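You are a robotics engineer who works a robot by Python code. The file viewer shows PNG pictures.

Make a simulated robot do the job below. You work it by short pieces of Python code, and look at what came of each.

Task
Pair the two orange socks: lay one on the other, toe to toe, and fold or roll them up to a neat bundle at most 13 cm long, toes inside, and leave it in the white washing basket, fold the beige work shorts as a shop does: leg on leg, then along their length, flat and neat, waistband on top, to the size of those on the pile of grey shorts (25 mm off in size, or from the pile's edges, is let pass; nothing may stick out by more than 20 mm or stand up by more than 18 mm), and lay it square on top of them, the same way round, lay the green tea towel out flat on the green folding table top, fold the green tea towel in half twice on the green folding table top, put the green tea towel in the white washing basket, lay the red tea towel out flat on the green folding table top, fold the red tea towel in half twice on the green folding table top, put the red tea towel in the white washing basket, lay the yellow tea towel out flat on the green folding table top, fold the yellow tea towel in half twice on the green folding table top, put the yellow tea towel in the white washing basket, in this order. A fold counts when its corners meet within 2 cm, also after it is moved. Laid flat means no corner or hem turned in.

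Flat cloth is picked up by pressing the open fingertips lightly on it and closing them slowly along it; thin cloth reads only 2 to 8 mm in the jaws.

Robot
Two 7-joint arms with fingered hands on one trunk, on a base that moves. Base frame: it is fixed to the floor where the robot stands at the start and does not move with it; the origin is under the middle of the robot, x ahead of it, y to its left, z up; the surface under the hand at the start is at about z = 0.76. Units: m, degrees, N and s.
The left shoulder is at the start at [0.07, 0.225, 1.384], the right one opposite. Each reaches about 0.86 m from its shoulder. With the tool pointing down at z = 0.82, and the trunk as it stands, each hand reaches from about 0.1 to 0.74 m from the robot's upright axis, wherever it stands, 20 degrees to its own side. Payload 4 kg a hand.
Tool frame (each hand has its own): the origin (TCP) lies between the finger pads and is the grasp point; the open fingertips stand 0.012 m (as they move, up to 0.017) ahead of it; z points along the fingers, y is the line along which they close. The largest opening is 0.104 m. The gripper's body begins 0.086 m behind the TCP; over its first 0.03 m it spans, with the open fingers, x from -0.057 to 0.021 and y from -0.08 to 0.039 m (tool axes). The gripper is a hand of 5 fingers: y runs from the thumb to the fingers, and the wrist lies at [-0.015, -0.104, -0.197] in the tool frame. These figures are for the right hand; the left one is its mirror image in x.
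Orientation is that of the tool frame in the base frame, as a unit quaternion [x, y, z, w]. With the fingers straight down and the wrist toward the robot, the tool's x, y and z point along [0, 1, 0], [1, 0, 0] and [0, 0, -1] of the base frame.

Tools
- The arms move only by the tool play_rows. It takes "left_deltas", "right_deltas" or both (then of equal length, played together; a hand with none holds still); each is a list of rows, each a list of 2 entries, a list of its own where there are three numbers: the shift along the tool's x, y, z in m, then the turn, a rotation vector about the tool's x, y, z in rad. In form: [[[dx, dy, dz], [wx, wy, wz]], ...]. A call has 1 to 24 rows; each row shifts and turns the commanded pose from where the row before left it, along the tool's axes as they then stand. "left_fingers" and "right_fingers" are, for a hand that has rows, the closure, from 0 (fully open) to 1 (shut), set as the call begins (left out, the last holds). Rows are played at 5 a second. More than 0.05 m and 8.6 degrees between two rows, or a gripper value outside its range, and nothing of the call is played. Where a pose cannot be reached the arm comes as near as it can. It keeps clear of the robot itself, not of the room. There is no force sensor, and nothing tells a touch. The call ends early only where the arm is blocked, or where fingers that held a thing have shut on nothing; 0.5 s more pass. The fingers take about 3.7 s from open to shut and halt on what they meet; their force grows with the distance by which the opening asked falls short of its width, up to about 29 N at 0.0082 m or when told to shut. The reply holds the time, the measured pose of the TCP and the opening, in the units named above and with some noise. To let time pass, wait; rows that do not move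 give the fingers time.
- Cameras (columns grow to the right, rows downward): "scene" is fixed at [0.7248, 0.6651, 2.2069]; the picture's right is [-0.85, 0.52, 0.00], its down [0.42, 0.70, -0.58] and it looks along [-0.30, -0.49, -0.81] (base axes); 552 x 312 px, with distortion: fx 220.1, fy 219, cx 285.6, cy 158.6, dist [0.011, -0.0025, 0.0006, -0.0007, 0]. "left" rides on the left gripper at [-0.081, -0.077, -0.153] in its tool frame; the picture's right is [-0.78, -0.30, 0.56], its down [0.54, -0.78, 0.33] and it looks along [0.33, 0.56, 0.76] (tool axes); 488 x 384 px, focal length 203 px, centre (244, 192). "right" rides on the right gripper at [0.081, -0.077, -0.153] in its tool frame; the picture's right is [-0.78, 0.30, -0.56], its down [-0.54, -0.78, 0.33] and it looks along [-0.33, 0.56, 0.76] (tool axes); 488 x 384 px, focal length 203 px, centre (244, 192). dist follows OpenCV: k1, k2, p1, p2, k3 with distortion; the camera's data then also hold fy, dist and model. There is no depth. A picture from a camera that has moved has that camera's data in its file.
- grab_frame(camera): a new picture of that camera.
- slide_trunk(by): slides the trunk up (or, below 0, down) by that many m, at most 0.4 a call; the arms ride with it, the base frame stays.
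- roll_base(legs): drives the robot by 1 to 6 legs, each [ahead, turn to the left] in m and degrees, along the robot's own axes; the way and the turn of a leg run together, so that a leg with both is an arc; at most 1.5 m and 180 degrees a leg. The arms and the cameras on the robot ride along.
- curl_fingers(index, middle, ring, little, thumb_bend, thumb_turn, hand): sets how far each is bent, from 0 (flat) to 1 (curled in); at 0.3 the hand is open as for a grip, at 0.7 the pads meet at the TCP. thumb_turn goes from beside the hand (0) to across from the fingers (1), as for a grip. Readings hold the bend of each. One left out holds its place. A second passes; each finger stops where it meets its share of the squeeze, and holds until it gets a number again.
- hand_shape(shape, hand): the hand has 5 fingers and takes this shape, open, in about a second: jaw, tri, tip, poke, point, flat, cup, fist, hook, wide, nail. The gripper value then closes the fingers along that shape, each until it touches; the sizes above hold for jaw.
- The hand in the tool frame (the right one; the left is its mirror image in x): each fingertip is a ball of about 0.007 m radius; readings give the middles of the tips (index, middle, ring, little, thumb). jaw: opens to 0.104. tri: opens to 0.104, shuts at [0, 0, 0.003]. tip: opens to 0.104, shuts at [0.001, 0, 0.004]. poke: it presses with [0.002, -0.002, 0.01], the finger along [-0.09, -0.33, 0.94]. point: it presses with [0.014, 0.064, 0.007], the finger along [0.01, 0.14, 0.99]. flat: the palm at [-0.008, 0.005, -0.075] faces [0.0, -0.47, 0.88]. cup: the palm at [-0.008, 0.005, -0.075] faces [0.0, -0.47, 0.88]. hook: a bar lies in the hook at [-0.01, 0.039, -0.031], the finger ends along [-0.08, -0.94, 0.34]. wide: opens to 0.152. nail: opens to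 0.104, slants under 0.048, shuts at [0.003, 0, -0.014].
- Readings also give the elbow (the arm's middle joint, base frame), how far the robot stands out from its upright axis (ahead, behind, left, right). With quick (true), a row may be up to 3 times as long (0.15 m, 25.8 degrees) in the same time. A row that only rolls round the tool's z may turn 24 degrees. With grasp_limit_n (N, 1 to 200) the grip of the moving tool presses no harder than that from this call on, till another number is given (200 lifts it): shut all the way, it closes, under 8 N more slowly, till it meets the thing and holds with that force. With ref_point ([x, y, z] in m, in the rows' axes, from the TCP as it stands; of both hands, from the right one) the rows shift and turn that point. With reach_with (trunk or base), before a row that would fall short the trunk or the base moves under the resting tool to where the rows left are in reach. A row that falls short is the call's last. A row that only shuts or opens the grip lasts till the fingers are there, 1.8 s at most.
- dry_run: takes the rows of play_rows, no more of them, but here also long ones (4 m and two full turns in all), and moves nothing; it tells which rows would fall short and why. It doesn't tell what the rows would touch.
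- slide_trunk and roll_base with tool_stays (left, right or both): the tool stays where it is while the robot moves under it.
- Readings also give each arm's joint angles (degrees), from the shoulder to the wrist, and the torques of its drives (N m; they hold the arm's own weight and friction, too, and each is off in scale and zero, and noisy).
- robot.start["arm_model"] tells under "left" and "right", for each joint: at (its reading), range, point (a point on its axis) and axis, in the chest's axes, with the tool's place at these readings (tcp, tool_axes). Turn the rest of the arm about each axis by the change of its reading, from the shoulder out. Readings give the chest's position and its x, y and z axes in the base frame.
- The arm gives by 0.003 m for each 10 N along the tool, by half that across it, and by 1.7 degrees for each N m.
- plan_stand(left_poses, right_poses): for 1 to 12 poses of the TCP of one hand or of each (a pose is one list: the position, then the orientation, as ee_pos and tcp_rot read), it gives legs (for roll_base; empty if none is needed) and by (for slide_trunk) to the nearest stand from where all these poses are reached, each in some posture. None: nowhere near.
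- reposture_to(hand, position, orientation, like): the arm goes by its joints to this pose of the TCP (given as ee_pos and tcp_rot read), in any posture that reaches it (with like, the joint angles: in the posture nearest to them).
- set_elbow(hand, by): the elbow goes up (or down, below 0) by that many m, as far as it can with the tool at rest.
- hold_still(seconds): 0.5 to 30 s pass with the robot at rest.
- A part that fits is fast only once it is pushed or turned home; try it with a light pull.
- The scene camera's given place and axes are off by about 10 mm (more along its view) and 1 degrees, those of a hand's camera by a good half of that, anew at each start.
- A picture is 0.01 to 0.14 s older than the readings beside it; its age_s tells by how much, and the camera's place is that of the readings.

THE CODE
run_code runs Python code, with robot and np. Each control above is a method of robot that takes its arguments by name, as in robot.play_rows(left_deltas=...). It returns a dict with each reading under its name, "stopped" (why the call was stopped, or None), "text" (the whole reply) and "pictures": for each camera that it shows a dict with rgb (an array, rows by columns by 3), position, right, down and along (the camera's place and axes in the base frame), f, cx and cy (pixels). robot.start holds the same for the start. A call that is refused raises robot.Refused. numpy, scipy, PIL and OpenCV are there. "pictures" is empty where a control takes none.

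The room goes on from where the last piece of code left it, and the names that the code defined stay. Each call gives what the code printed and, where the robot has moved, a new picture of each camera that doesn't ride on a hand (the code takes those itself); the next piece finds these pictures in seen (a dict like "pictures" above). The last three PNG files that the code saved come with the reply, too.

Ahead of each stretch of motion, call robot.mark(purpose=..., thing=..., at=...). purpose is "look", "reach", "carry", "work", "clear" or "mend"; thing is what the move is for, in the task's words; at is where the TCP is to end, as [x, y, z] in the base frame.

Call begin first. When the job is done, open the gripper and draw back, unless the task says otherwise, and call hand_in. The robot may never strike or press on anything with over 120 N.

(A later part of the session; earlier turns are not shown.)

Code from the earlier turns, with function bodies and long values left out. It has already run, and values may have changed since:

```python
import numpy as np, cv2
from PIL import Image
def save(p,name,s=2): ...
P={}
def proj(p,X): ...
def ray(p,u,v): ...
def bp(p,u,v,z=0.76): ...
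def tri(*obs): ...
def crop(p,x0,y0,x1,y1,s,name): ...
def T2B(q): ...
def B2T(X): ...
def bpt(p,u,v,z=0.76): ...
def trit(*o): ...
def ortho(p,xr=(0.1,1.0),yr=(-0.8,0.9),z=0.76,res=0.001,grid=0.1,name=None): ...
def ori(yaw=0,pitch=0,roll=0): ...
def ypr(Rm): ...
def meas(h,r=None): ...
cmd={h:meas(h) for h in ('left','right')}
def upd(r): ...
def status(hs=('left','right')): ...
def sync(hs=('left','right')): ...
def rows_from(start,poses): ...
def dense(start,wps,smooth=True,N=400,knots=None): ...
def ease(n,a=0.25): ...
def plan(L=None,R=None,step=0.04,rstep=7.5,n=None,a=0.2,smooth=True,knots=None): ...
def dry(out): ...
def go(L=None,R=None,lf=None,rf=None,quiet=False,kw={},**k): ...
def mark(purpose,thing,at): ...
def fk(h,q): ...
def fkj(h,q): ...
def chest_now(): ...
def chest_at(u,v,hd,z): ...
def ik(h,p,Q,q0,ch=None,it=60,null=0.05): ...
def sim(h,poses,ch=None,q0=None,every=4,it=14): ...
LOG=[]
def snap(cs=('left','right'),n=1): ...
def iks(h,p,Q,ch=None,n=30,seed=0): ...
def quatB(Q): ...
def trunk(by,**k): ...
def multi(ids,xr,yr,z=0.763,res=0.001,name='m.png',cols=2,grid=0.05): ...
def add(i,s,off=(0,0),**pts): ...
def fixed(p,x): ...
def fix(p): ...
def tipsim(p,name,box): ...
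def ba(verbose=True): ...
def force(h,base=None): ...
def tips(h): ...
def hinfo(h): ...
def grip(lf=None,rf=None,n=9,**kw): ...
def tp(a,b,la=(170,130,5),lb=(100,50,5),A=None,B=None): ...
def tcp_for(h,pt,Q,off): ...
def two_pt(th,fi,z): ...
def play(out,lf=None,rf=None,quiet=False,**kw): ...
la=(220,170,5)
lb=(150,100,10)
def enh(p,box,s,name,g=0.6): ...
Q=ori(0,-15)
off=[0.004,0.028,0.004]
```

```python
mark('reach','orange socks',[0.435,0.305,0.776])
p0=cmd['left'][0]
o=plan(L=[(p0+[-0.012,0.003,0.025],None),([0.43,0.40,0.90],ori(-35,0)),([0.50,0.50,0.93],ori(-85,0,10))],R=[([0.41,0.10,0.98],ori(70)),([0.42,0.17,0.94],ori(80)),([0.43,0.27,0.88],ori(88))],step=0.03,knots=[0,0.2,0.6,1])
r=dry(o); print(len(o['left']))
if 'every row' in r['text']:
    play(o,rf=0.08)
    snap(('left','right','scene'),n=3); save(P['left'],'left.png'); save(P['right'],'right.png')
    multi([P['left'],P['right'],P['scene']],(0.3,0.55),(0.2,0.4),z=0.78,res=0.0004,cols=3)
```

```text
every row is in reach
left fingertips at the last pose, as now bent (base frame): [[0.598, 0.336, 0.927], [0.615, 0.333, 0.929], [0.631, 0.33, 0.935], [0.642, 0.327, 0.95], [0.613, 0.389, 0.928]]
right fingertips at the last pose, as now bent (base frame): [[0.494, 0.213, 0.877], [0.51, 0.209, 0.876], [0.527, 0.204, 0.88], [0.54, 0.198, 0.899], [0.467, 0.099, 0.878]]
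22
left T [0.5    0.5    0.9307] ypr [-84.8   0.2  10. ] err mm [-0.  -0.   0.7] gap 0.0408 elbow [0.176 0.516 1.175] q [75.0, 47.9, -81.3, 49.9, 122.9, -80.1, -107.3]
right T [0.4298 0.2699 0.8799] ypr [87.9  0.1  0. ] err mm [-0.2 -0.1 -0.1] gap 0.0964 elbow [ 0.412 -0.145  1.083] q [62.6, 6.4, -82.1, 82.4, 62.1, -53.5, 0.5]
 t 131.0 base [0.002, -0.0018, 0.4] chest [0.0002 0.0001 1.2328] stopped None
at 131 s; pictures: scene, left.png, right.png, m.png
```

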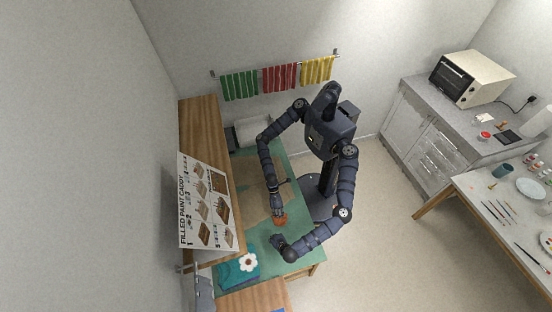

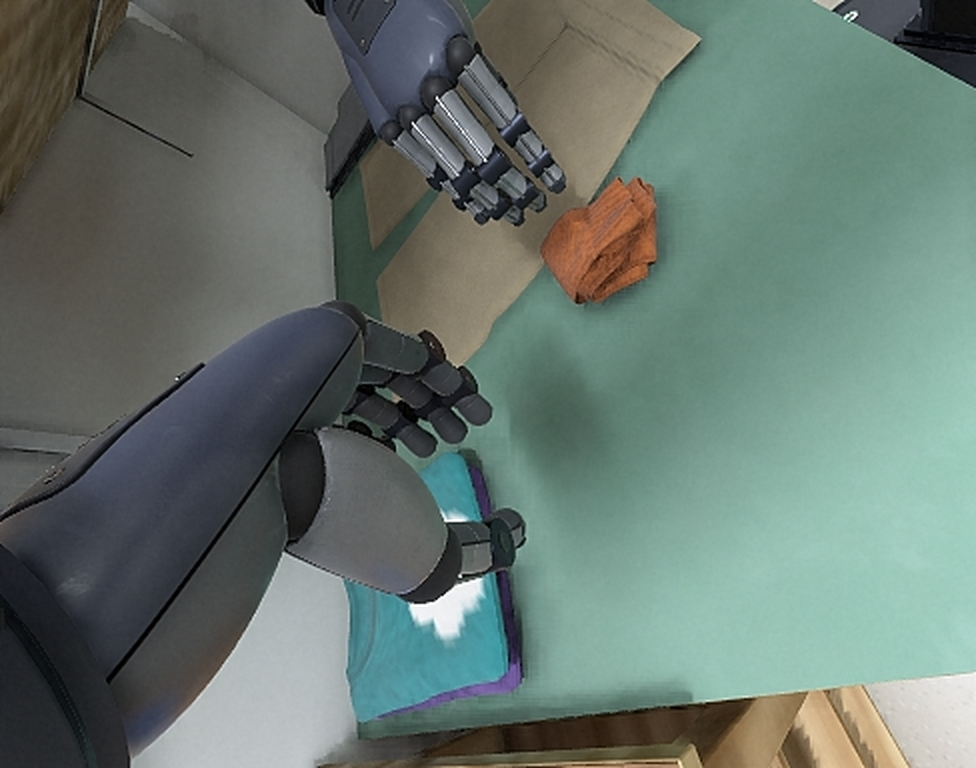

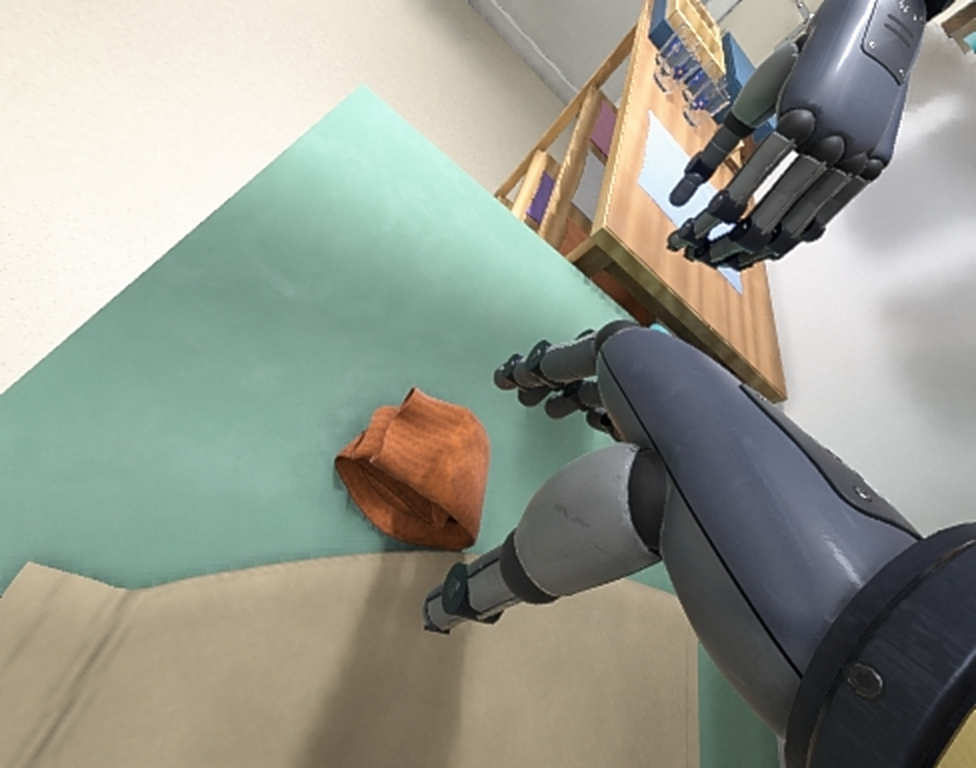

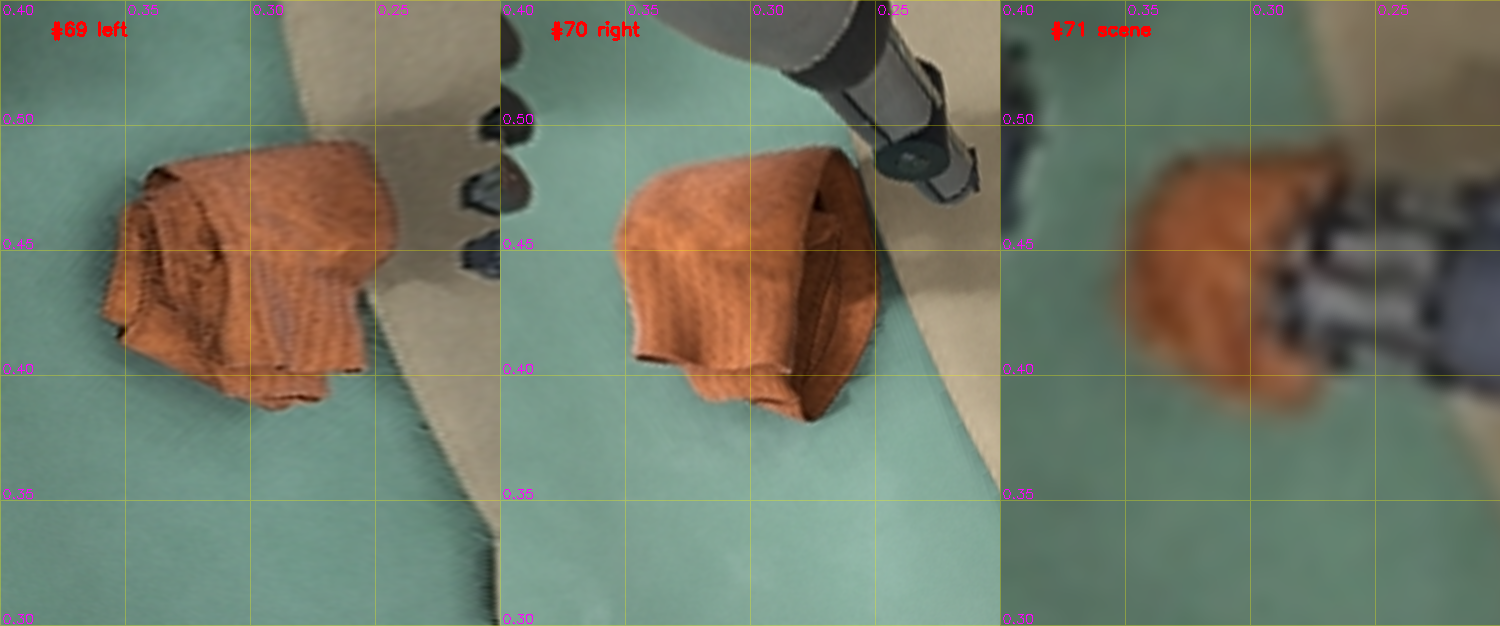

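```python
go(R=[([0.438,0.305,0.83],ori(90)),([0.438,0.308,0.7765],ori(90))],n=9)
grip(rf=0.7,n=13); status(['right']); hinfo('right')
snap(('left','right'),n=2); crop(P['left'],240,60,360,180,7,'a.png')
mark('carry','orange socks',[0.53,-0.53,0.79])
go(R=[([0.438,0.303,0.82],ori(89))],n=5)
snap(('left','right'),n=2); crop(P['left'],240,60,360,180,7,'b.png'); crop(P['right'],150,150,330,330,5,'c.png')
```

```text
right T [0.4379 0.3083 0.7761] ypr [89.8 -0.1  0.2] err mm [-0.1  0.3 -0.4] gap 0.0964 elbow [ 0.379 -0.086  1.055] q [57.2, -4.9, -87.8, 56.7, 69.7, -40.8, -16.4]
 t 133.1 base [0.002, -0.0018, 0.4] chest [0.0002 0.0004 1.2315] stopped None
right T [0.4381 0.3083 0.7768] ypr [89.8 -0.2  0.1] err mm [0.1 0.3 0.3] gap 0.0176 elbow [ 0.379 -0.086  1.055] q [57.3, -4.8, -87.8, 56.8, 69.7, -40.8, -16.3]
 t 136.9 base [0.002, -0.0018, 0.4] chest [0.0001 0.0003 1.2315] stopped None
right tips tool [[0.0061, 0.014, 0.0043], [-0.0105, 0.0138, 0.0038], [-0.0282, 0.0098, 0.001], [-0.0417, 0.0102, -0.012], [0.0003, -0.0182, 0.0029]] bend [0.65, 0.65, 0.68, 0.69, 0.61, 1.0] 
   tip bottom z [0.7654 0.7659 0.7687 0.7817 0.767 ] tau [16.49, -2.49, 4.31, 4.98, 0.09, 0.87, 0.04]
right T [0.438  0.3037 0.8201] ypr [89.2  0.3  0. ] err mm [-0.   0.7  0.1] gap 0.0176 elbow [ 0.395 -0.103  1.071] q [60.5, -1.3, -86.5, 65.9, 66.8, -44.8, -9.1]
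 t 138.3 base [0.002, -0.0018, 0.4] chest [0.0001 0.0004 1.2315] stopped None
at 138 s; pictures: scene, a.png, b.png, c.png
```

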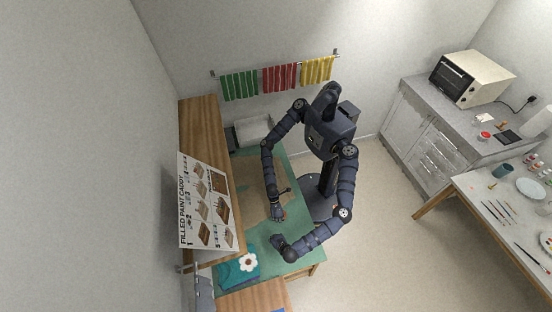

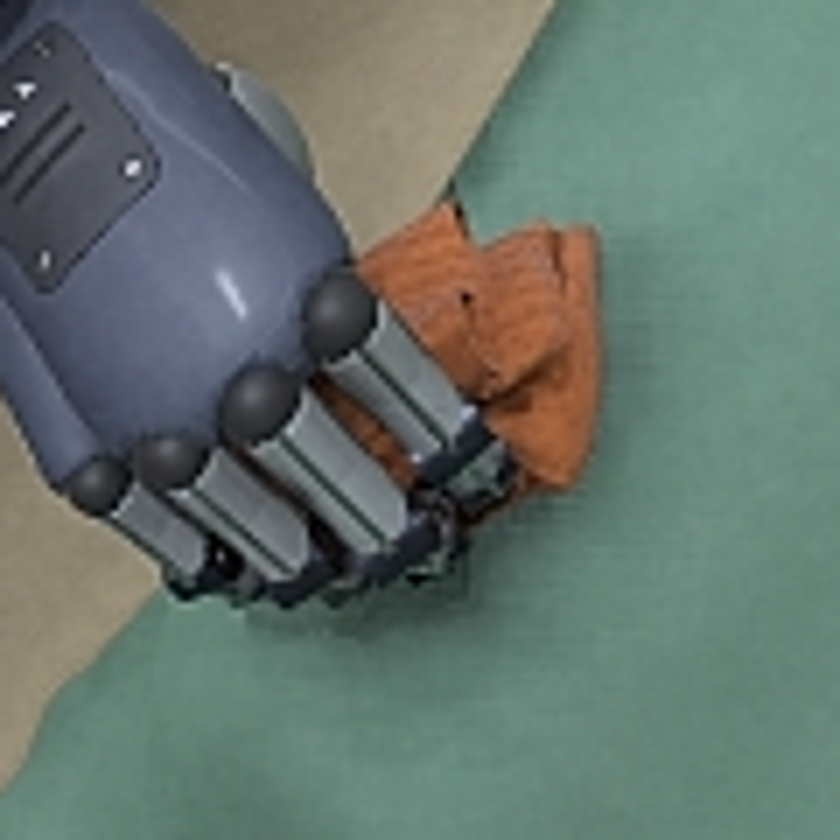

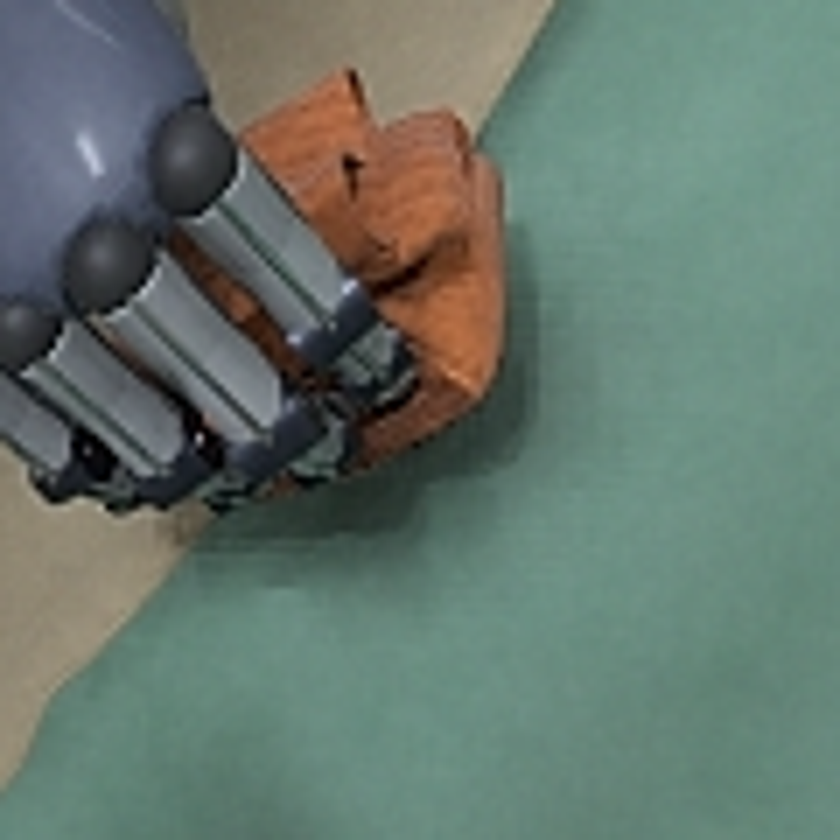

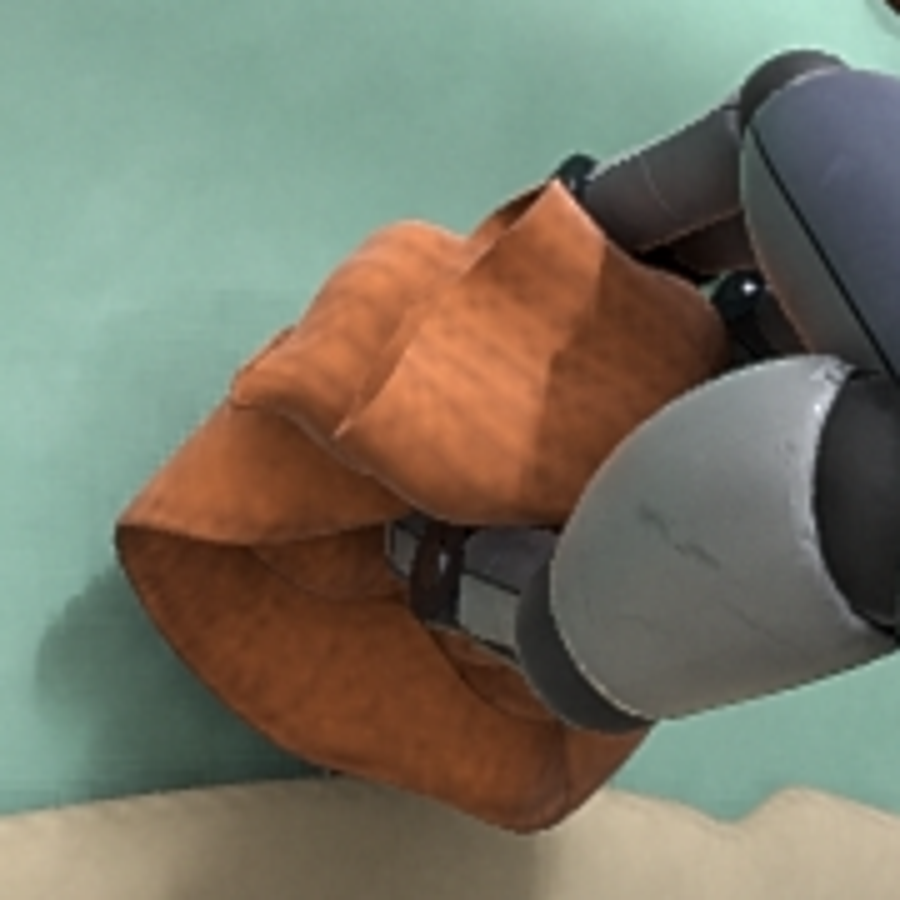

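```python
o=plan(R=[([0.45,0.18,0.90],ori(72)),([0.47,-0.1,0.93],ori(35)),([0.47,-0.36,0.94],ori(0)),([0.51,-0.52,0.92],ori(-5)),([0.52,-0.53,0.80],ori(-5))],step=0.04)
sim('right',o['right'],every=3)
S9=LOG[9]
crop(P['scene'],200,40,350,160,8,'a.png')
print(trit((LOG[0],190+470/7,30+281/7),(LOG[2],110+880/5,170+950/5)),trit((LOG[0],190+478/7,30+455/7),(LOG[2],110+603/5,170+803/5)))
```

```text
0 [0.44 0.3  0.82] [89. -0.  0.] err 0.000 [ 60.  -1. -85.  67.  65. -46.  -9.] elb [ 0.39 -0.1   1.07] wr [0.45 0.2  1.02]
3 [0.44 0.28 0.84] [85. -0.  0.] err 0.000 [ 59.   4. -82.  76.  60. -50.  -1.] elb [ 0.4  -0.13  1.06] wr [0.45 0.17 1.04]
6 [0.45 0.22 0.88] [78. -0.  0.] err 0.000 [ 59.  14. -78.  92.  53. -57.  12.] elb [ 0.41 -0.19  1.07] wr [0.44 0.12 1.08]
9 [0.45 0.14 0.91] [66. -0.  0.] err 0.000 [ 57.  28. -75. 109.  47. -64.  26.] elb [ 0.4  -0.27  1.07] wr [0.43 0.04 1.1 ]
12 [0.46 0.05 0.92] [54. -0.  0.] err 0.000 [ 54.  43. -71. 122.  43. -66.  36.] elb [ 0.38 -0.35  1.09] wr [ 0.41 -0.05  1.12]
15 [ 0.47 -0.05  0.93] [42. -0.  0.] err 0.000 [ 49.  60. -67. 130.  42. -64.  44.] elb [ 0.33 -0.43  1.12] wr [ 0.4  -0.13  1.12]
18 [ 0.47 -0.14  0.93] [29. -0.  0.] err 0.000 [ 44.  77. -63. 135.  41. -57.  52.] elb [ 0.27 -0.49  1.17] wr [ 0.39 -0.21  1.13]
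21 [ 0.47 -0.24  0.94] [17. -0.  0.] err 0.000 [ 39.  94. -63. 135.  41. -46.  61.] elb [ 0.21 -0.52  1.24] wr [ 0.37 -0.28  1.13]
24 [ 0.47 -0.33  0.94] [ 4. -0.  0.] err 0.000 [ 37. 107. -68. 131.  40. -36.  69.] elb [ 0.16 -0.52  1.3 ] wr [ 0.37 -0.35  1.14]
27 [ 0.48 -0.44  0.94] [-2. -0.  0.] err 0.000 [ 31. 114. -69. 117.  50. -20.  61.] elb [ 0.15 -0.51  1.33] wr [ 0.38 -0.45  1.13]
30 [ 0.51 -0.52  0.92] [-5. -0.  0.] err 0.000 [  0. 116. -54. 100.  77.  -0.  43.] elb [ 0.21 -0.49  1.36] wr [ 0.4  -0.52  1.12]
33 [ 0.52 -0.53  0.87] [-5. -0.  0.] err 0.000 [  7. 104. -58.  92.  69.  -4.  43.] elb [ 0.21 -0.51  1.29] wr [ 0.41 -0.53  1.06]
36 [ 0.52 -0.53  0.81] [-5. -0.  0.] err 0.000 [ 15.  95. -65.  85.  57.  -5.  50.] elb [ 0.21 -0.52  1.24] wr [ 0.41 -0.54  1.01]
38 [ 0.52 -0.53  0.8 ] [-5. -0.  0.] err 0.000 [ 15.  93. -66.  84.  53.  -4.  53.] elb [ 0.21 -0.52  1.23] wr [ 0.41 -0.54  1.  ]
(array([ 0.3261, -0.6078,  1.3038]), [0.0011, 0.0011]) (array([ 0.3412, -0.5914,  1.0997]), [0.0039, 0.0039])
at 138 s; pictures: a.png
```

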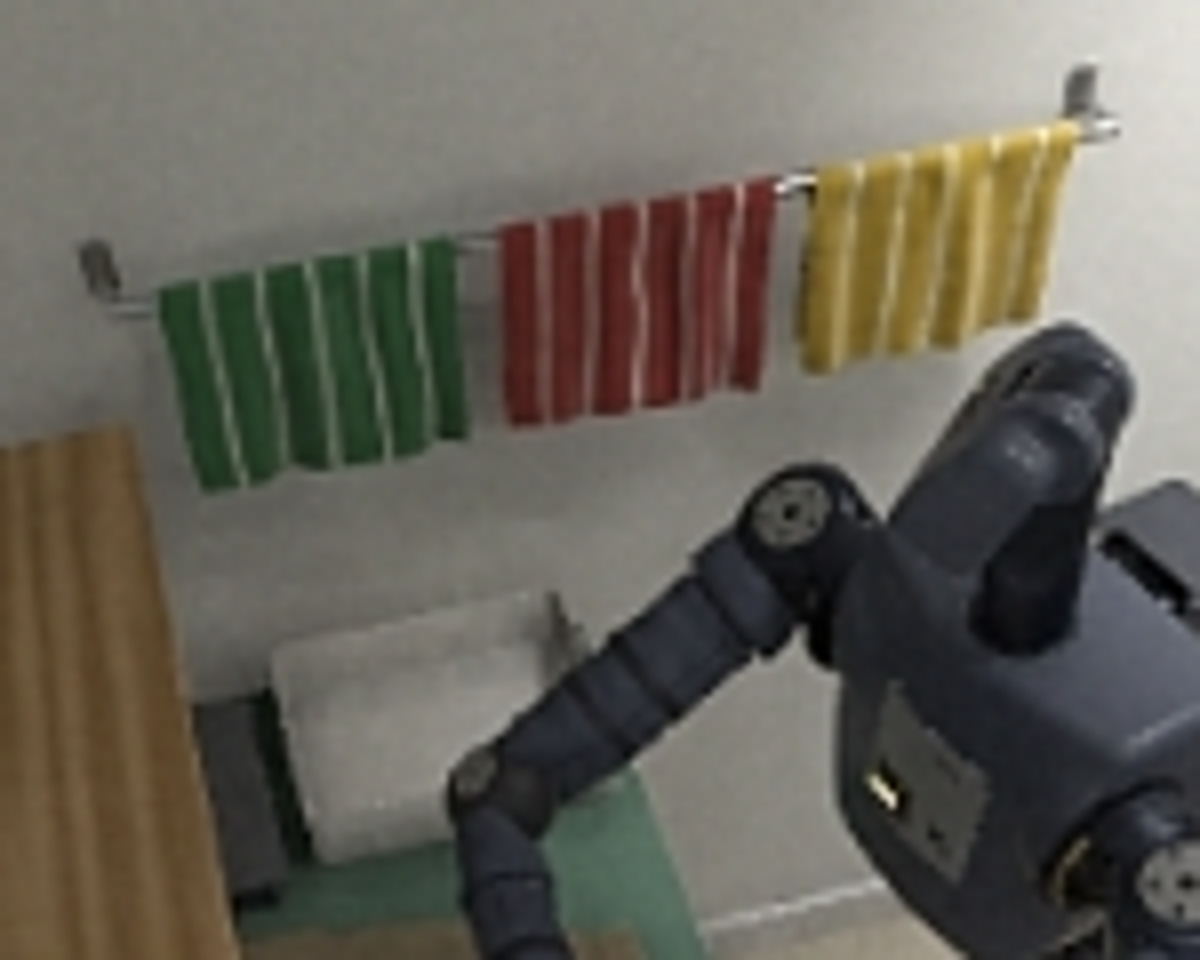

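```python
A,B=LOG[3],LOG[7]
print('col foot corners',trit((A,562/2,337/2),(B,537/2,311/2)),trit((A,510/2,344/2),(B,482/2,320/2)),trit((A,567/2,297/2),(B,543/2,268/2)))
print('col top',trit((A,365/2,160/2),(B,272/2,75/2)),trit((A,392/2,103/2),(B,310/2,5/2)),trit((A,320/2,183/2),(B,233/2,108/2)))
save(LOG[2],'a.png',3)
crop(LOG[7],0,110,130,260,7,'b.png')
for i in (0,2,9): print(i,B2T(LOG[i]['position']))
```

```text
col foot corners (array([-0.0738,  0.0504,  0.2501]), [0.0001, 0.0001]) (array([-0.033 , -0.1064,  0.2613]), [0.0009, 0.0009]) (array([-0.1964,  0.0246,  0.2504]), [0.0009, 0.0009])
col top (array([-0.0649,  0.0215,  0.9164]), [0.0026, 0.0026]) (array([-0.1771,  0.0254,  0.9158]), [0.0002, 0.0002]) (array([-0.0483, -0.1004,  0.9175]), [0.0014, 0.0014])
0 [0.54   0.8196 2.2075]
2 [ 0.2365 -0.234   1.6826]
9 [0.54   0.8196 2.2075]
at 138 s; pictures: a.png, b.png
```

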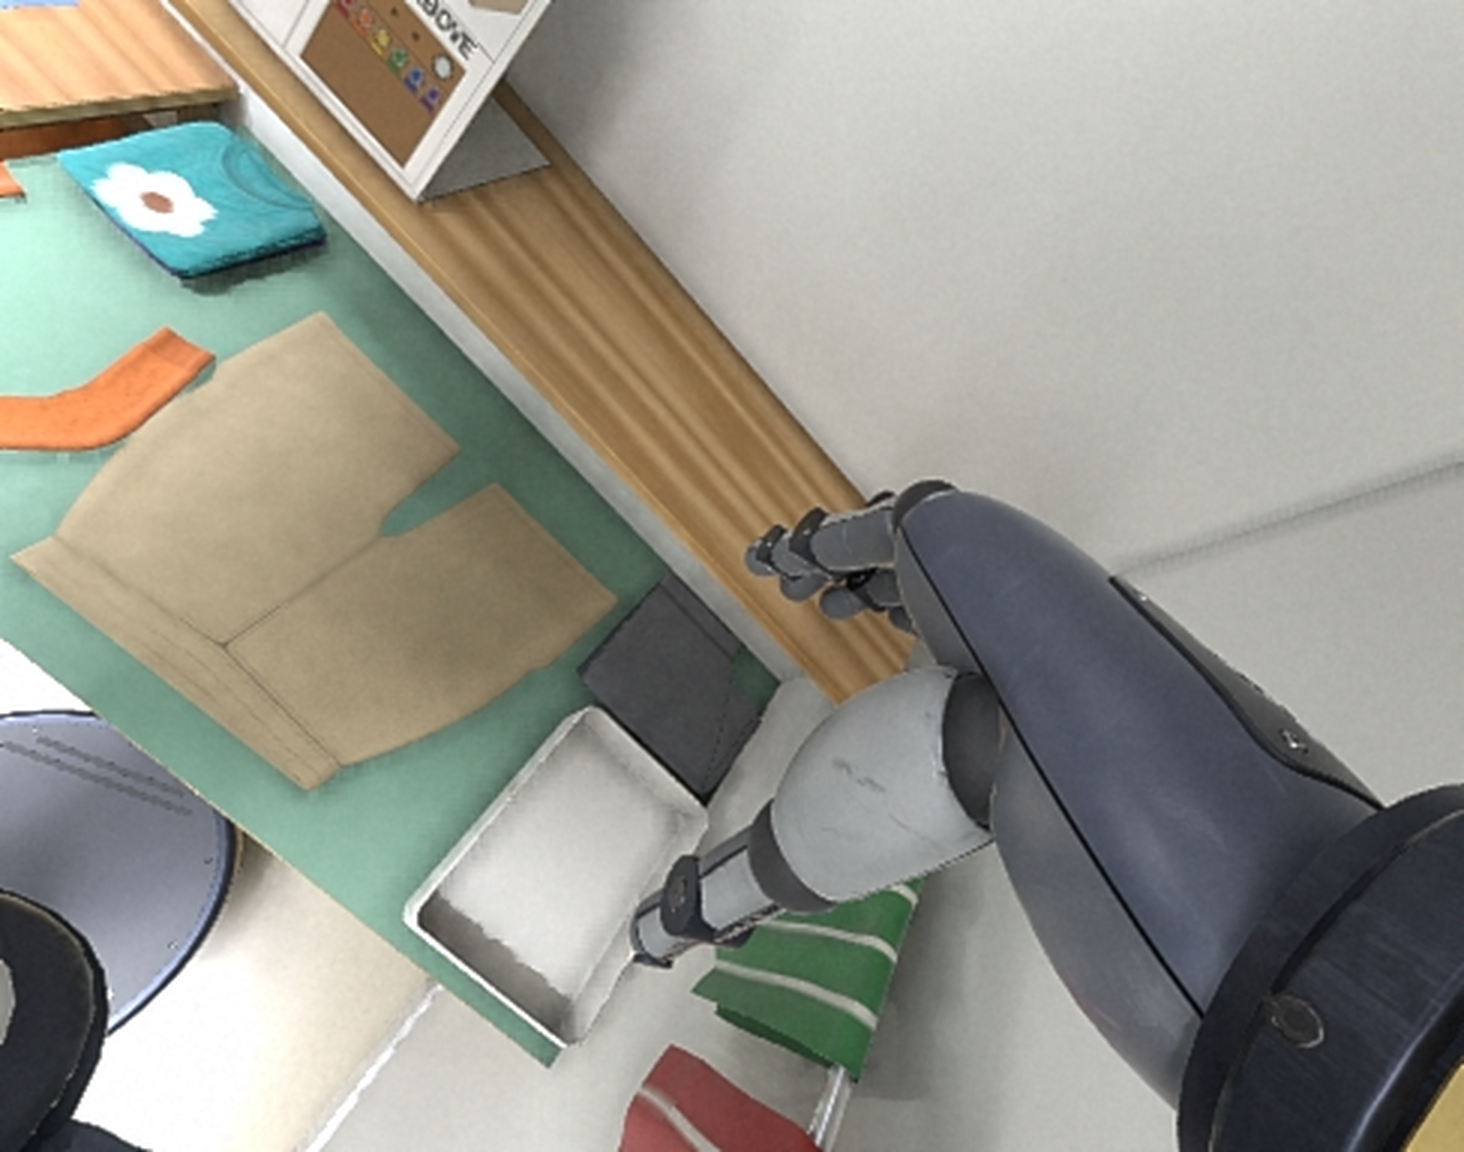

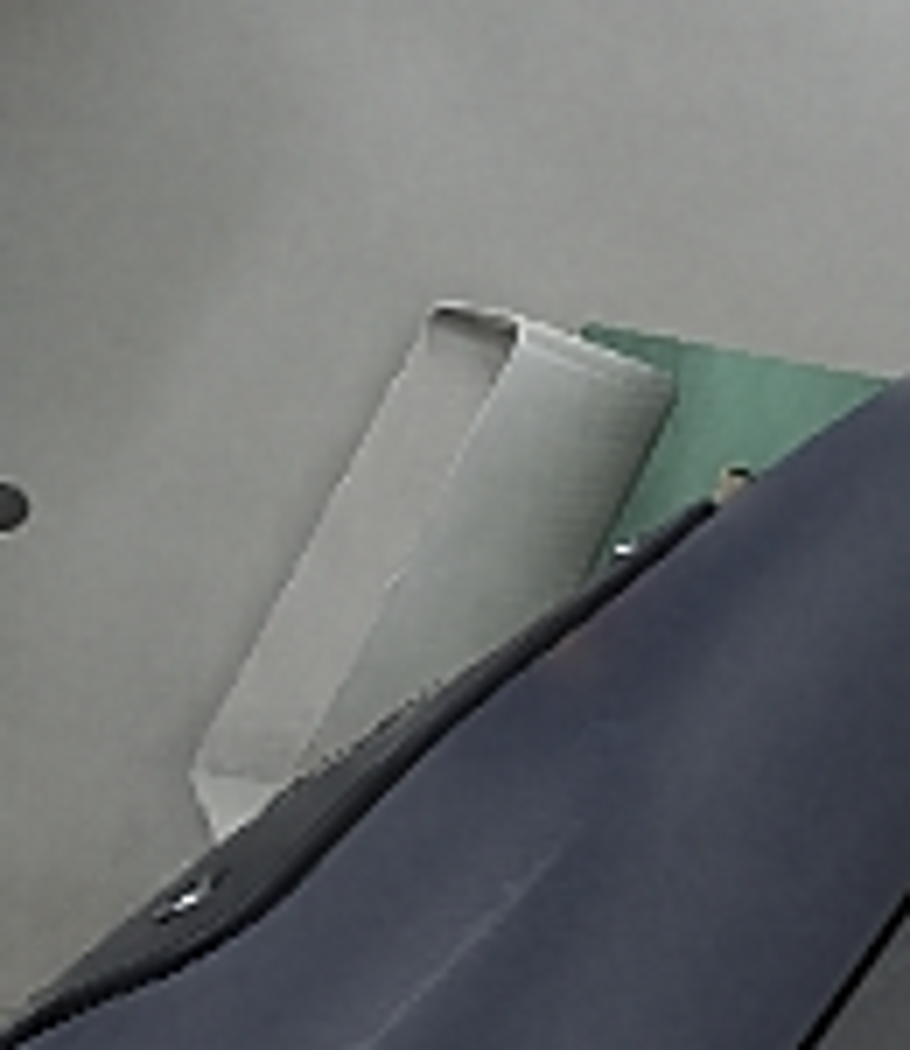

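```python
A,B=LOG[7],LOG[2]
for a,b in (((520,320),(412,920)),((435,303),(570,1045)),((190,775),(708,815))): print(trit((A,a[0]/7,110+a[1]/7),(B,b[0]/3,b[1]/3)))
print('far-left',bpt(B,592/3,708/3,0.87))
# shelf edge: intersect view planes (edge runs along v)
def line_uz(obs):
    M=[];b=[]
    for p,u,v in obs:
        c=B2T(p['position']); d=B2T(ray(p,u,v)); n=np.array([d[2],-d[0]]); n/=np.linalg.norm(n); M.append(n); b.append(n@c[[0,2]])
    x=np.linalg.lstsq(np.array(M),np.array(b),rcond=None)[0]; return x,(np.array(M)@x-b).round(4)
print([(p['id'],p['cam'],B2T(p['position']).round(2).tolist()) for p in LOG[10:20]])
print('bottom edge',line_uz([(LOG[16],657/2,0),(LOG[16],365/2,305/2),(LOG[2],700/3,570/3),(LOG[2],835/3,703/3),(LOG[6],648/2,68/2),(LOG[6],800/2,425/2)]))
print('top edge',line_uz([(LOG[16],610/2,0),(LOG[0],742/3,760/3),(LOG[0],650/3,280/3),(LOG[6],666/2,52/2)]))
```

```text
(array([ 0.2576, -0.3886,  0.8448]), [0.0005, 0.0005])
(array([ 0.2571, -0.6296,  0.8453]), [0.0, 0.0])
(array([ 0.5803, -0.6352,  0.841 ]), [0.0032, 0.0032])
far-left [ 0.563  -0.3871  0.87  ]
[(10, 'left', [0.32, 0.63, 0.93]), (11, 'right', [0.29, 0.04, 1.15]), (12, 'left', [0.33, 0.63, 0.91]), (13, 'right', [0.29, 0.04, 1.15]), (14, 'left', [0.33, 0.64, 0.97]), (15, 'right', [0.29, 0.04, 1.15]), (16, 'left', [0.43, 0.29, 1.21]), (17, 'right', [0.29, 0.04, 1.15]), (18, 'scene', [0.54, 0.82, 2.21]), (19, 'left', [0.36, 0.3, 1.07])]
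bottom edge (array([0.6322, 1.18  ]), array([-0.0062, -0.0075, -0.0038,  0.0022, -0.0044,  0.0193]))
top edge (array([0.6457, 1.1888]), array([-0.0035,  0.0015, -0.0021,  0.0037]))
at 138 s; pictures: none, as the robot has not moved
```

```python
def wrist(h,p,Q): return np.array(p)+Q@np.array([0.015 if h=='left' else -0.015,-0.104,-0.197])
def shoulder(h,ch): return ch[0]+ch[1]@np.array([0.07,0.225 if h=='left' else -0.225,0])
def chk(h,seq,ch,q0=None,pr=True):
    q=q0 if q0 is not None else [65,45,-85,95,50,-50,30]
    for p,Q in seq:
        q,e,pts=ik(h,p,Q,q,ch,null=0.15,it=60)
        if pr: print('  ',h[0],np.round(p,2),'d %.2f'%np.linalg.norm(wrist(h,p,Q)-shoulder(h,ch)),'e %.3f'%e,q.round(0),'elb',pts[3].round(2),'wr',pts[5].round(2))
    return q
for ch in (chest_at(0.08,-0.01,-22,1.23),chest_at(0.10,-0.01,-10,1.2)):
    print(ch[0],shoulder('left',ch),shoulder('right',ch))
    chk('left',[([0.74,0.285,0.772],ori(-90,0,25)),([0.74,0.0,0.93],ori(-90,0,30)),([0.745,-0.30,0.785],ori(-90,0,30)),([0.745,-0.30,0.785],ori(-90,-20,30))],ch,[75,48,-81,50,123,-80,-107])
    chk('right',[([0.315,0.165,0.772],ori(90)),([0.315,0.0,0.88],ori(90)),([0.318,-0.19,0.785],ori(90)),([0.318,-0.19,0.785],ori(90,20))],ch,[60,0,-86,66,67,-45,-9])
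    chk('right',[([0.52,-0.45,0.90],ori(-40)),([0.52,-0.55,0.88],ori(-60)),([0.52,-0.56,0.79],ori(-60))],ch)
```

```text
[ 0.08 -0.01  1.23] [0.2292 0.1724 1.23  ] [ 0.0606 -0.2448  1.23  ]
   l [0.74 0.28 0.77] d 0.56 e 0.000 [  10.   60.  -20.   65.  111.  -50. -113.] elb [0.38 0.42 1.07] wr [0.67 0.39 0.96]
   l [0.74 0.   0.93] d 0.45 e 0.000 [ 39.  51. -42.  99.  63. -53. -46.] elb [0.46 0.35 1.07] wr [0.65 0.1  1.11]
   l [ 0.74 -0.3   0.78] d 0.63 e 0.000 [ 56.  -3. -62.  32.  51. -29. -49.] elb [0.47 0.04 1.05] wr [ 0.66 -0.2   0.96]
   l [ 0.74 -0.3   0.78] d 0.66 e 0.022 [ 65. -20. -79.   4.  61. -38. -53.] elb [ 0.44 -0.05  1.11] wr [ 0.64 -0.25  0.98]
   r [0.32 0.16 0.77] d 0.48 e 0.000 [ 28. -10. -91.  89.  40. -62. -19.] elb [ 0.23 -0.23  0.95] wr [0.33 0.06 0.97]
   r [0.32 0.   0.88] d 0.34 e 0.000 [ 45.  15. -84. 123.  57. -70. -13.] elb [ 0.25 -0.4   1.  ] wr [ 0.33 -0.1   1.08]
   r [ 0.32 -0.19  0.78] d 0.37 e 0.000 [ 36.  46. -77. 116.  75. -57. -54.] elb [ 0.11 -0.51  1.04] wr [ 0.33 -0.29  0.98]
   r [ 0.32 -0.19  0.78] d 0.42 e 0.000 [ 22.  47. -60. 106. 101. -59. -84.] elb [ 0.07 -0.49  1.01] wr [ 0.33 -0.36  0.93]
   r [ 0.52 -0.45  0.9 ] d 0.42 e 0.000 [ 60.  50. -75. 105.  34. -77.  77.] elb [ 0.16 -0.54  1.12] wr [ 0.43 -0.39  1.1 ]
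   r [ 0.52 -0.55  0.88] d 0.48 e 0.000 [ 59.  49. -72.  91.  33. -77.  83.] elb [ 0.16 -0.54  1.12] wr [ 0.45 -0.47  1.08]
   r [ 0.52 -0.56  0.79] d 0.52 e 0.000 [ 48.  44. -68.  79.  25. -68.  83.] elb [ 0.16 -0.52  1.07] wr [ 0.45 -0.48  0.99]
[ 0.1  -0.01  1.2 ] [0.208  0.1994 1.2   ] [ 0.1299 -0.2437  1.2   ]
   l [0.74 0.28 0.77] d 0.56 e 0.000 [  34.   55.  -44.   67.  106.  -51. -105.] elb [0.38 0.44 1.04] wr [0.67 0.39 0.96]
   l [0.74 0.   0.93] d 0.47 e 0.000 [ 56.  38. -58.  94.  65. -54. -44.] elb [0.47 0.35 1.06] wr [0.65 0.1  1.11]
   l [ 0.74 -0.3   0.78] d 0.65 e 0.085 [ 63. -21. -66.   8.  70. -27. -69.] elb [0.45 0.02 1.07] wr [ 0.68 -0.15  0.95]
   l [ 0.74 -0.3   0.78] d 0.68 e 0.146 [ 66. -18. -91.  18.  61. -43. -42.] elb [0.46 0.03 1.08] wr [ 0.67 -0.18  0.97]
   r [0.32 0.16 0.77] d 0.43 e 0.000 [ 34.  -2. -92. 103.  35. -64.  -1.] elb [ 0.32 -0.25  0.93] wr [0.33 0.06 0.97]
   r [0.32 0.   0.88] d 0.27 e 0.000 [ 48.  25. -84. 137.  51. -71.   4.] elb [ 0.33 -0.4   0.99] wr [ 0.33 -0.1   1.08]
   r [ 0.32 -0.19  0.78] d 0.30 e 0.000 [ 33.  64. -78. 131.  70. -46. -43.] elb [ 0.17 -0.54  1.07] wr [ 0.33 -0.29  0.98]
   r [ 0.32 -0.19  0.78] d 0.35 e 0.000 [ 13.  67. -59. 121. 109. -42. -86.] elb [ 0.12 -0.54  1.06] wr [ 0.33 -0.36  0.93]
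   r [ 0.52 -0.45  0.9 ] d 0.35 e 0.000 [ 56.  73. -71. 121.  37. -77.  84.] elb [ 0.17 -0.57  1.14] wr [ 0.43 -0.39  1.1 ]
   r [ 0.52 -0.55  0.88] d 0.41 e 0.000 [ 53.  74. -68. 107.  38. -77.  91.] elb [ 0.17 -0.57  1.14] wr [ 0.45 -0.47  1.08]
   r [ 0.52 -0.56  0.79] d 0.45 e 0.000 [ 41.  68. -66.  97.  30. -68.  94.] elb [ 0.17 -0.55  1.1 ] wr [ 0.45 -0.48  0.99]
at 138 s; pictures: none, as the robot has not moved
```

```python
o=plan(R=[([0.46,0.2,0.895],ori(72)),([0.52,-0.02,0.92],ori(35)),([0.54,-0.24,0.925],ori(-10))],step=0.04,a=0.2)
print(len(o['right'])); r=dry(o)
if 'every row' in r['text']:
    play(o)
    snap(('left','right'),n=3); save(P['right'],'right.png'); ortho(P['right'],(0.45,0.95),(-0.75,-0.1),z=0.79,res=0.0006,grid=0.05,name='m.png')
```

```text
21
every row is in reach
right fingertips at the last pose, as now bent (base frame): [[0.479, -0.366, 0.92], [0.472, -0.382, 0.92], [0.461, -0.395, 0.923], [0.456, -0.408, 0.936], [0.448, -0.358, 0.921]]
right T [ 0.5404 -0.2407  0.9245] ypr [-9.9  0.  -0.2] err mm [ 0.4 -0.7 -0.5] gap 0.0176 elbow [ 0.27  -0.494  1.184] q [51.3, 78.4, -70.1, 124.9, 36.2, -70.3, 80.8]
 t 142.9 base [0.002, -0.0018, 0.4] chest [0.0003 0.0001 1.2317] stopped None
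at 143 s; pictures: scene, right.png, m.png
```

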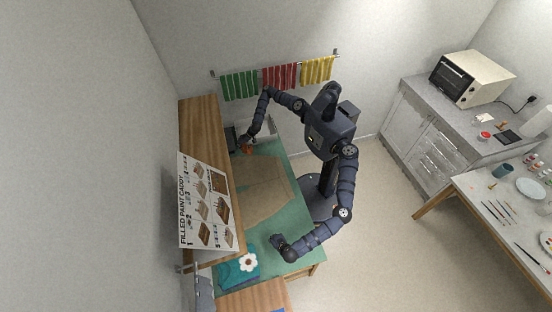

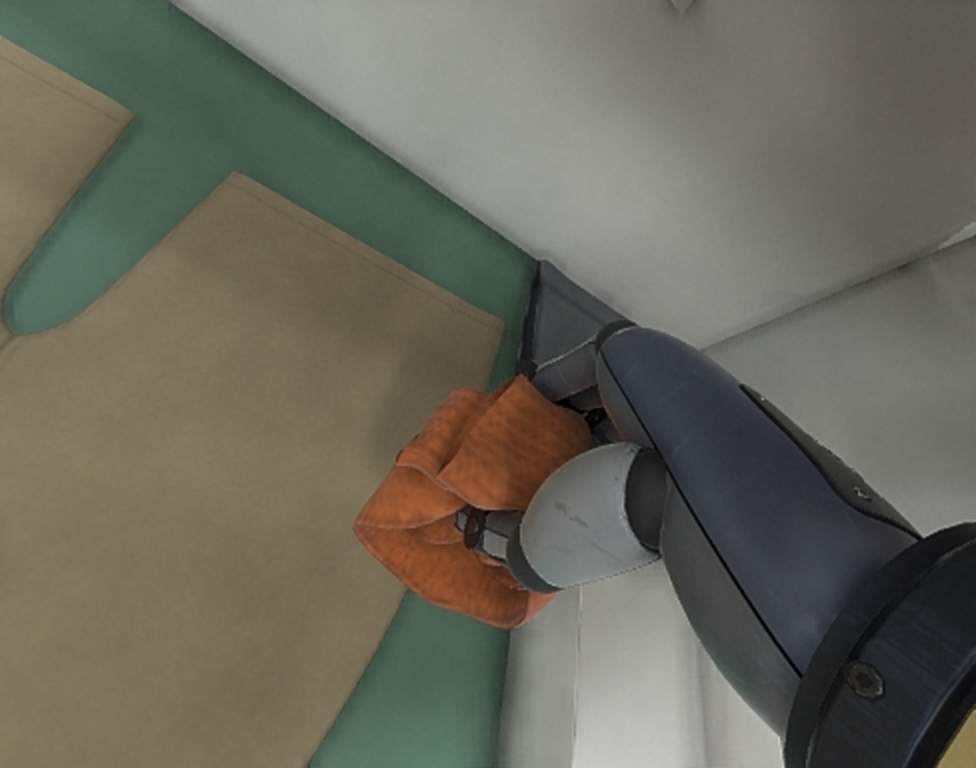

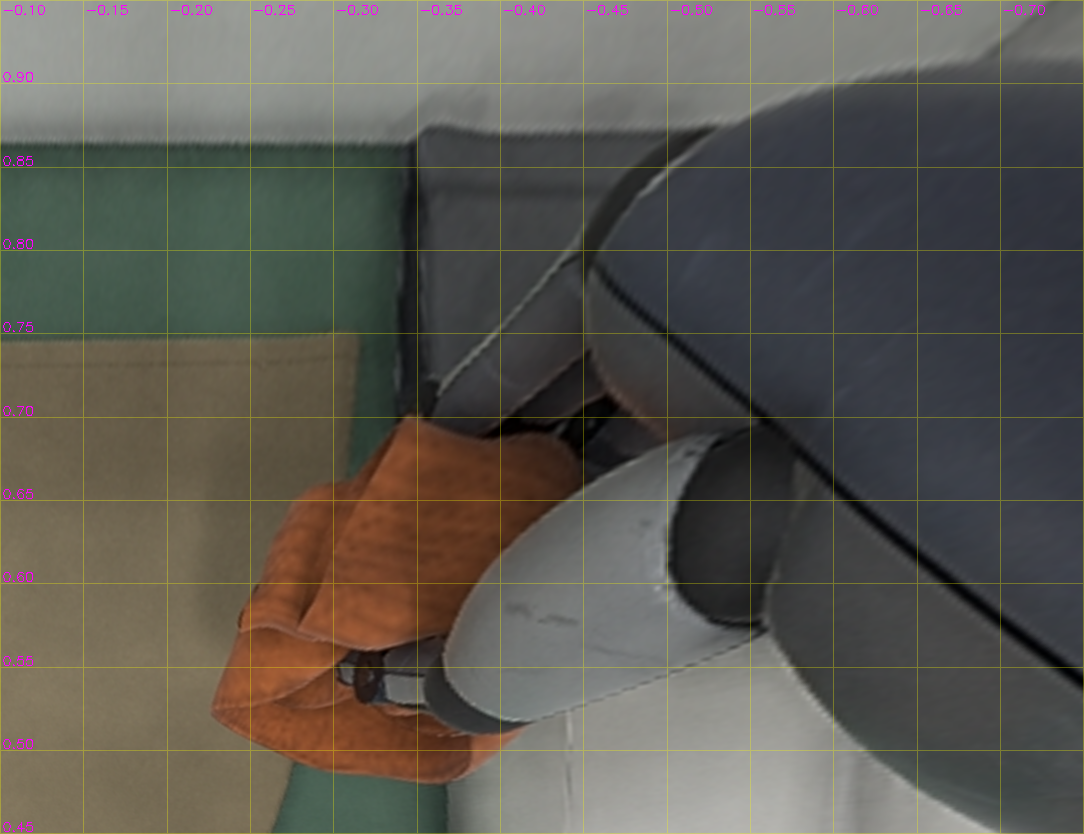

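```python
r=upd(robot.set_elbow(hand='right',by=-0.1)); status(['right'])
o=plan(R=[([0.53,-0.39,0.915],ori(-15)),([0.512,-0.485,0.885],ori(-18))],step=0.035,a=0.2); r=dry(o)
play(o)
snap(('right',),n=3); save(P['right'],'right.png'); ortho(P['right'],(0.3,0.95),(-0.75,-0.25),z=0.79,res=0.0006,grid=0.05,name='m.png')
```

```text
right T [ 0.5399 -0.2401  0.9236] ypr [-9.8 -0.1 -0.2] err mm [-0.1 -0.1 -1.4] gap 0.0176 elbow [ 0.239 -0.476  1.09 ] q [10.1, 64.6, -19.8, 124.8, 31.5, -81.1, 64.3]
 t 147.5 base [0.002, -0.0018, 0.4] chest [0.0001 0.     1.2318] stopped None
every row is in reach
right fingertips at the last pose, as now bent (base frame): [[0.392, -0.599, 0.88], [0.383, -0.613, 0.88], [0.37, -0.625, 0.883], [0.363, -0.637, 0.896], [0.362, -0.587, 0.881]]
right T [ 0.5121 -0.4846  0.8835] ypr [-17.9   0.    0.3] err mm [ 0.1  0.4 -1.5] gap 0.0176 elbow [ 0.213 -0.507  1.32 ] q [1.1, 107.8, -50.4, 105.8, 28.0, -21.3, 99.1]
 t 150.0 base [0.002, -0.0018, 0.4] chest [ 0.0003 -0.      1.2332] stopped None
at 150 s; pictures: scene, right.png, m.png
```

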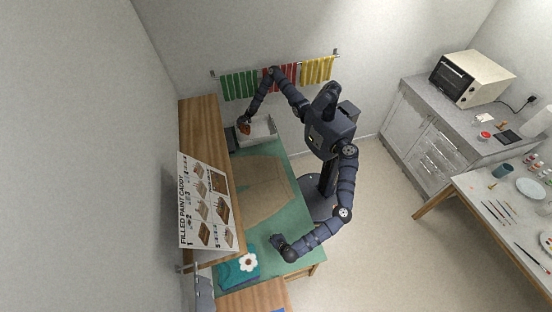

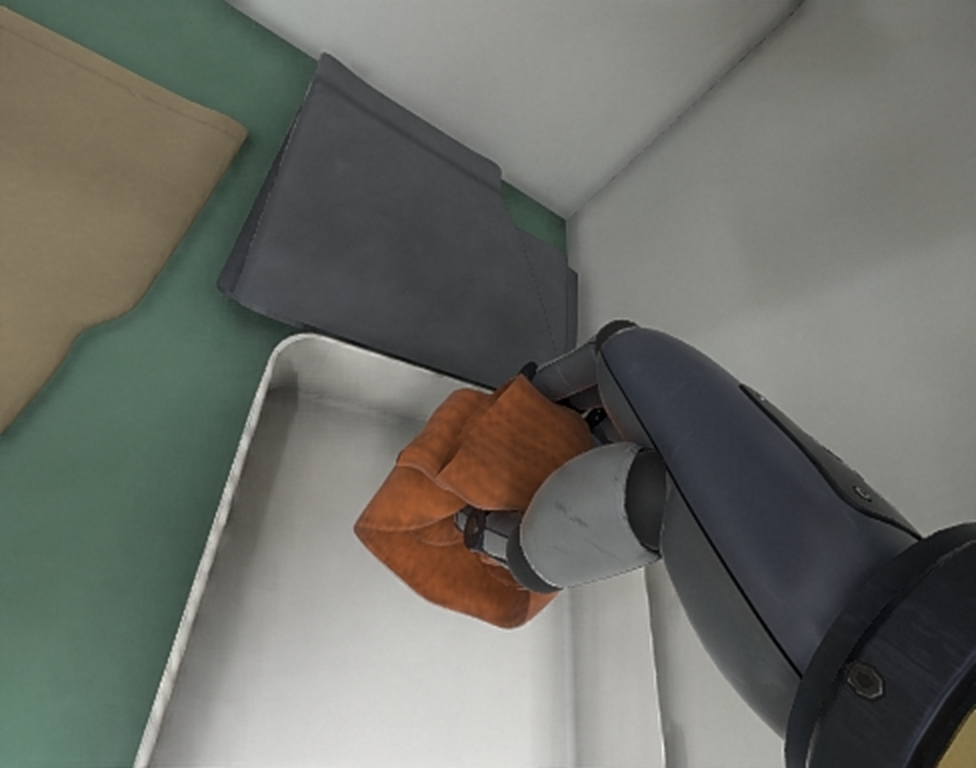

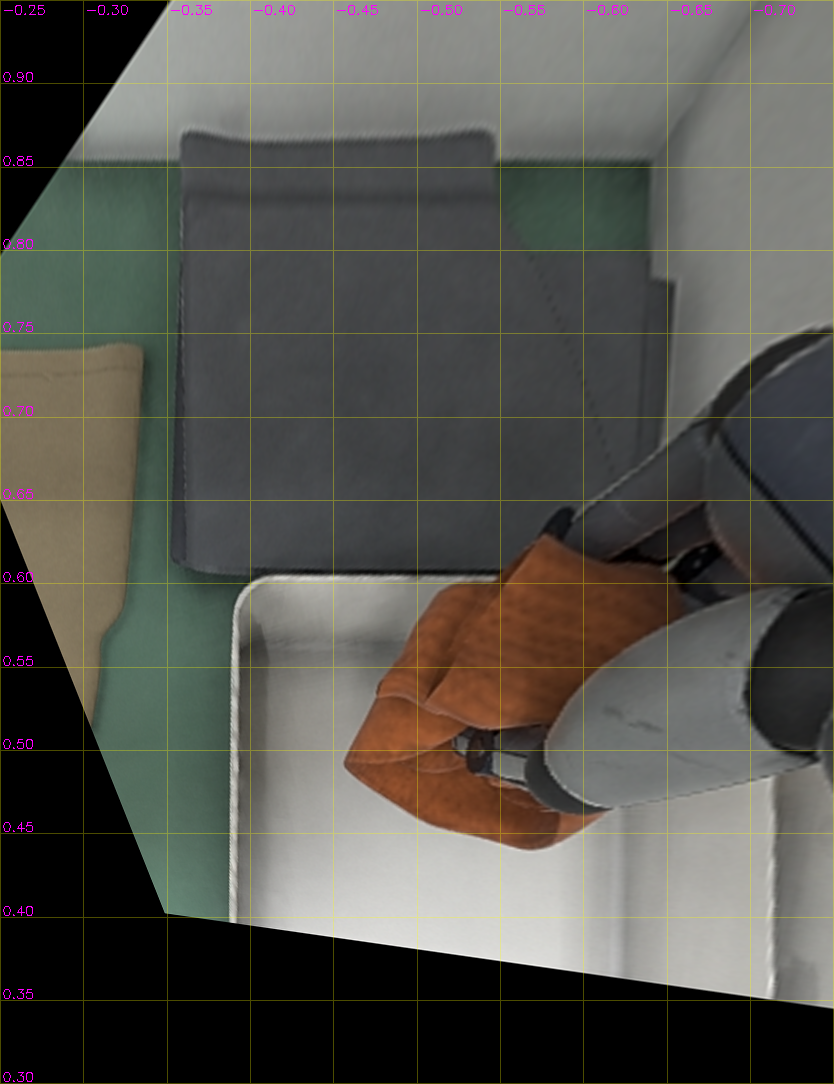

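```python
go(R=[([0.503,-0.535,0.835],ori(-16)),([0.500,-0.553,0.787],ori(-14))],n=9)
mark('clear','orange socks',[0.48,-0.45,0.92])
go(R=[([0.494,-0.552,0.785],None)],rf=0.22,n=12); hinfo('right')
snap(('right',),n=2); crop(P['right'],130,130,350,350,4,'a.png')
```

```text
right T [ 0.5005 -0.5525  0.7855] ypr [-13.9  -0.1   0.1] err mm [ 0.5  0.5 -1.5] gap 0.0176 elbow [ 0.213 -0.52   1.233] q [11.8, 92.9, -67.5, 83.8, 7.5, -7.8, 106.7]
 t 155.0 base [0.002, -0.0018, 0.4] chest [0.0002 0.     1.2332] stopped None
right T [ 0.4948 -0.5518  0.7837] ypr [-14.  -0.   0.] err mm [ 0.8  0.2 -1.3] gap 0.081 elbow [ 0.211 -0.52   1.234] q [14.5, 93.2, -71.2, 84.6, 0.5, -8.2, 113.9]
 t 158.1 base [0.002, -0.0018, 0.4] chest [ 0.0002 -0.      1.2332] stopped None
right tips tool [[0.0066, 0.0471, 0.0036], [-0.0109, 0.0476, 0.0036], [-0.0283, 0.0482, 0.0001], [-0.0427, 0.0486, -0.015], [-0.0002, -0.0487, 0.0037]] bend [0.39, 0.39, 0.39, 0.39, 0.39, 0.99] 
   tip bottom z [0.7731 0.7731 0.7766 0.7917 0.773 ] tau [4.66, 12.0, 3.66, -1.69, -0.2, -0.33, 0.09]
at 158 s; pictures: scene, a.png
```

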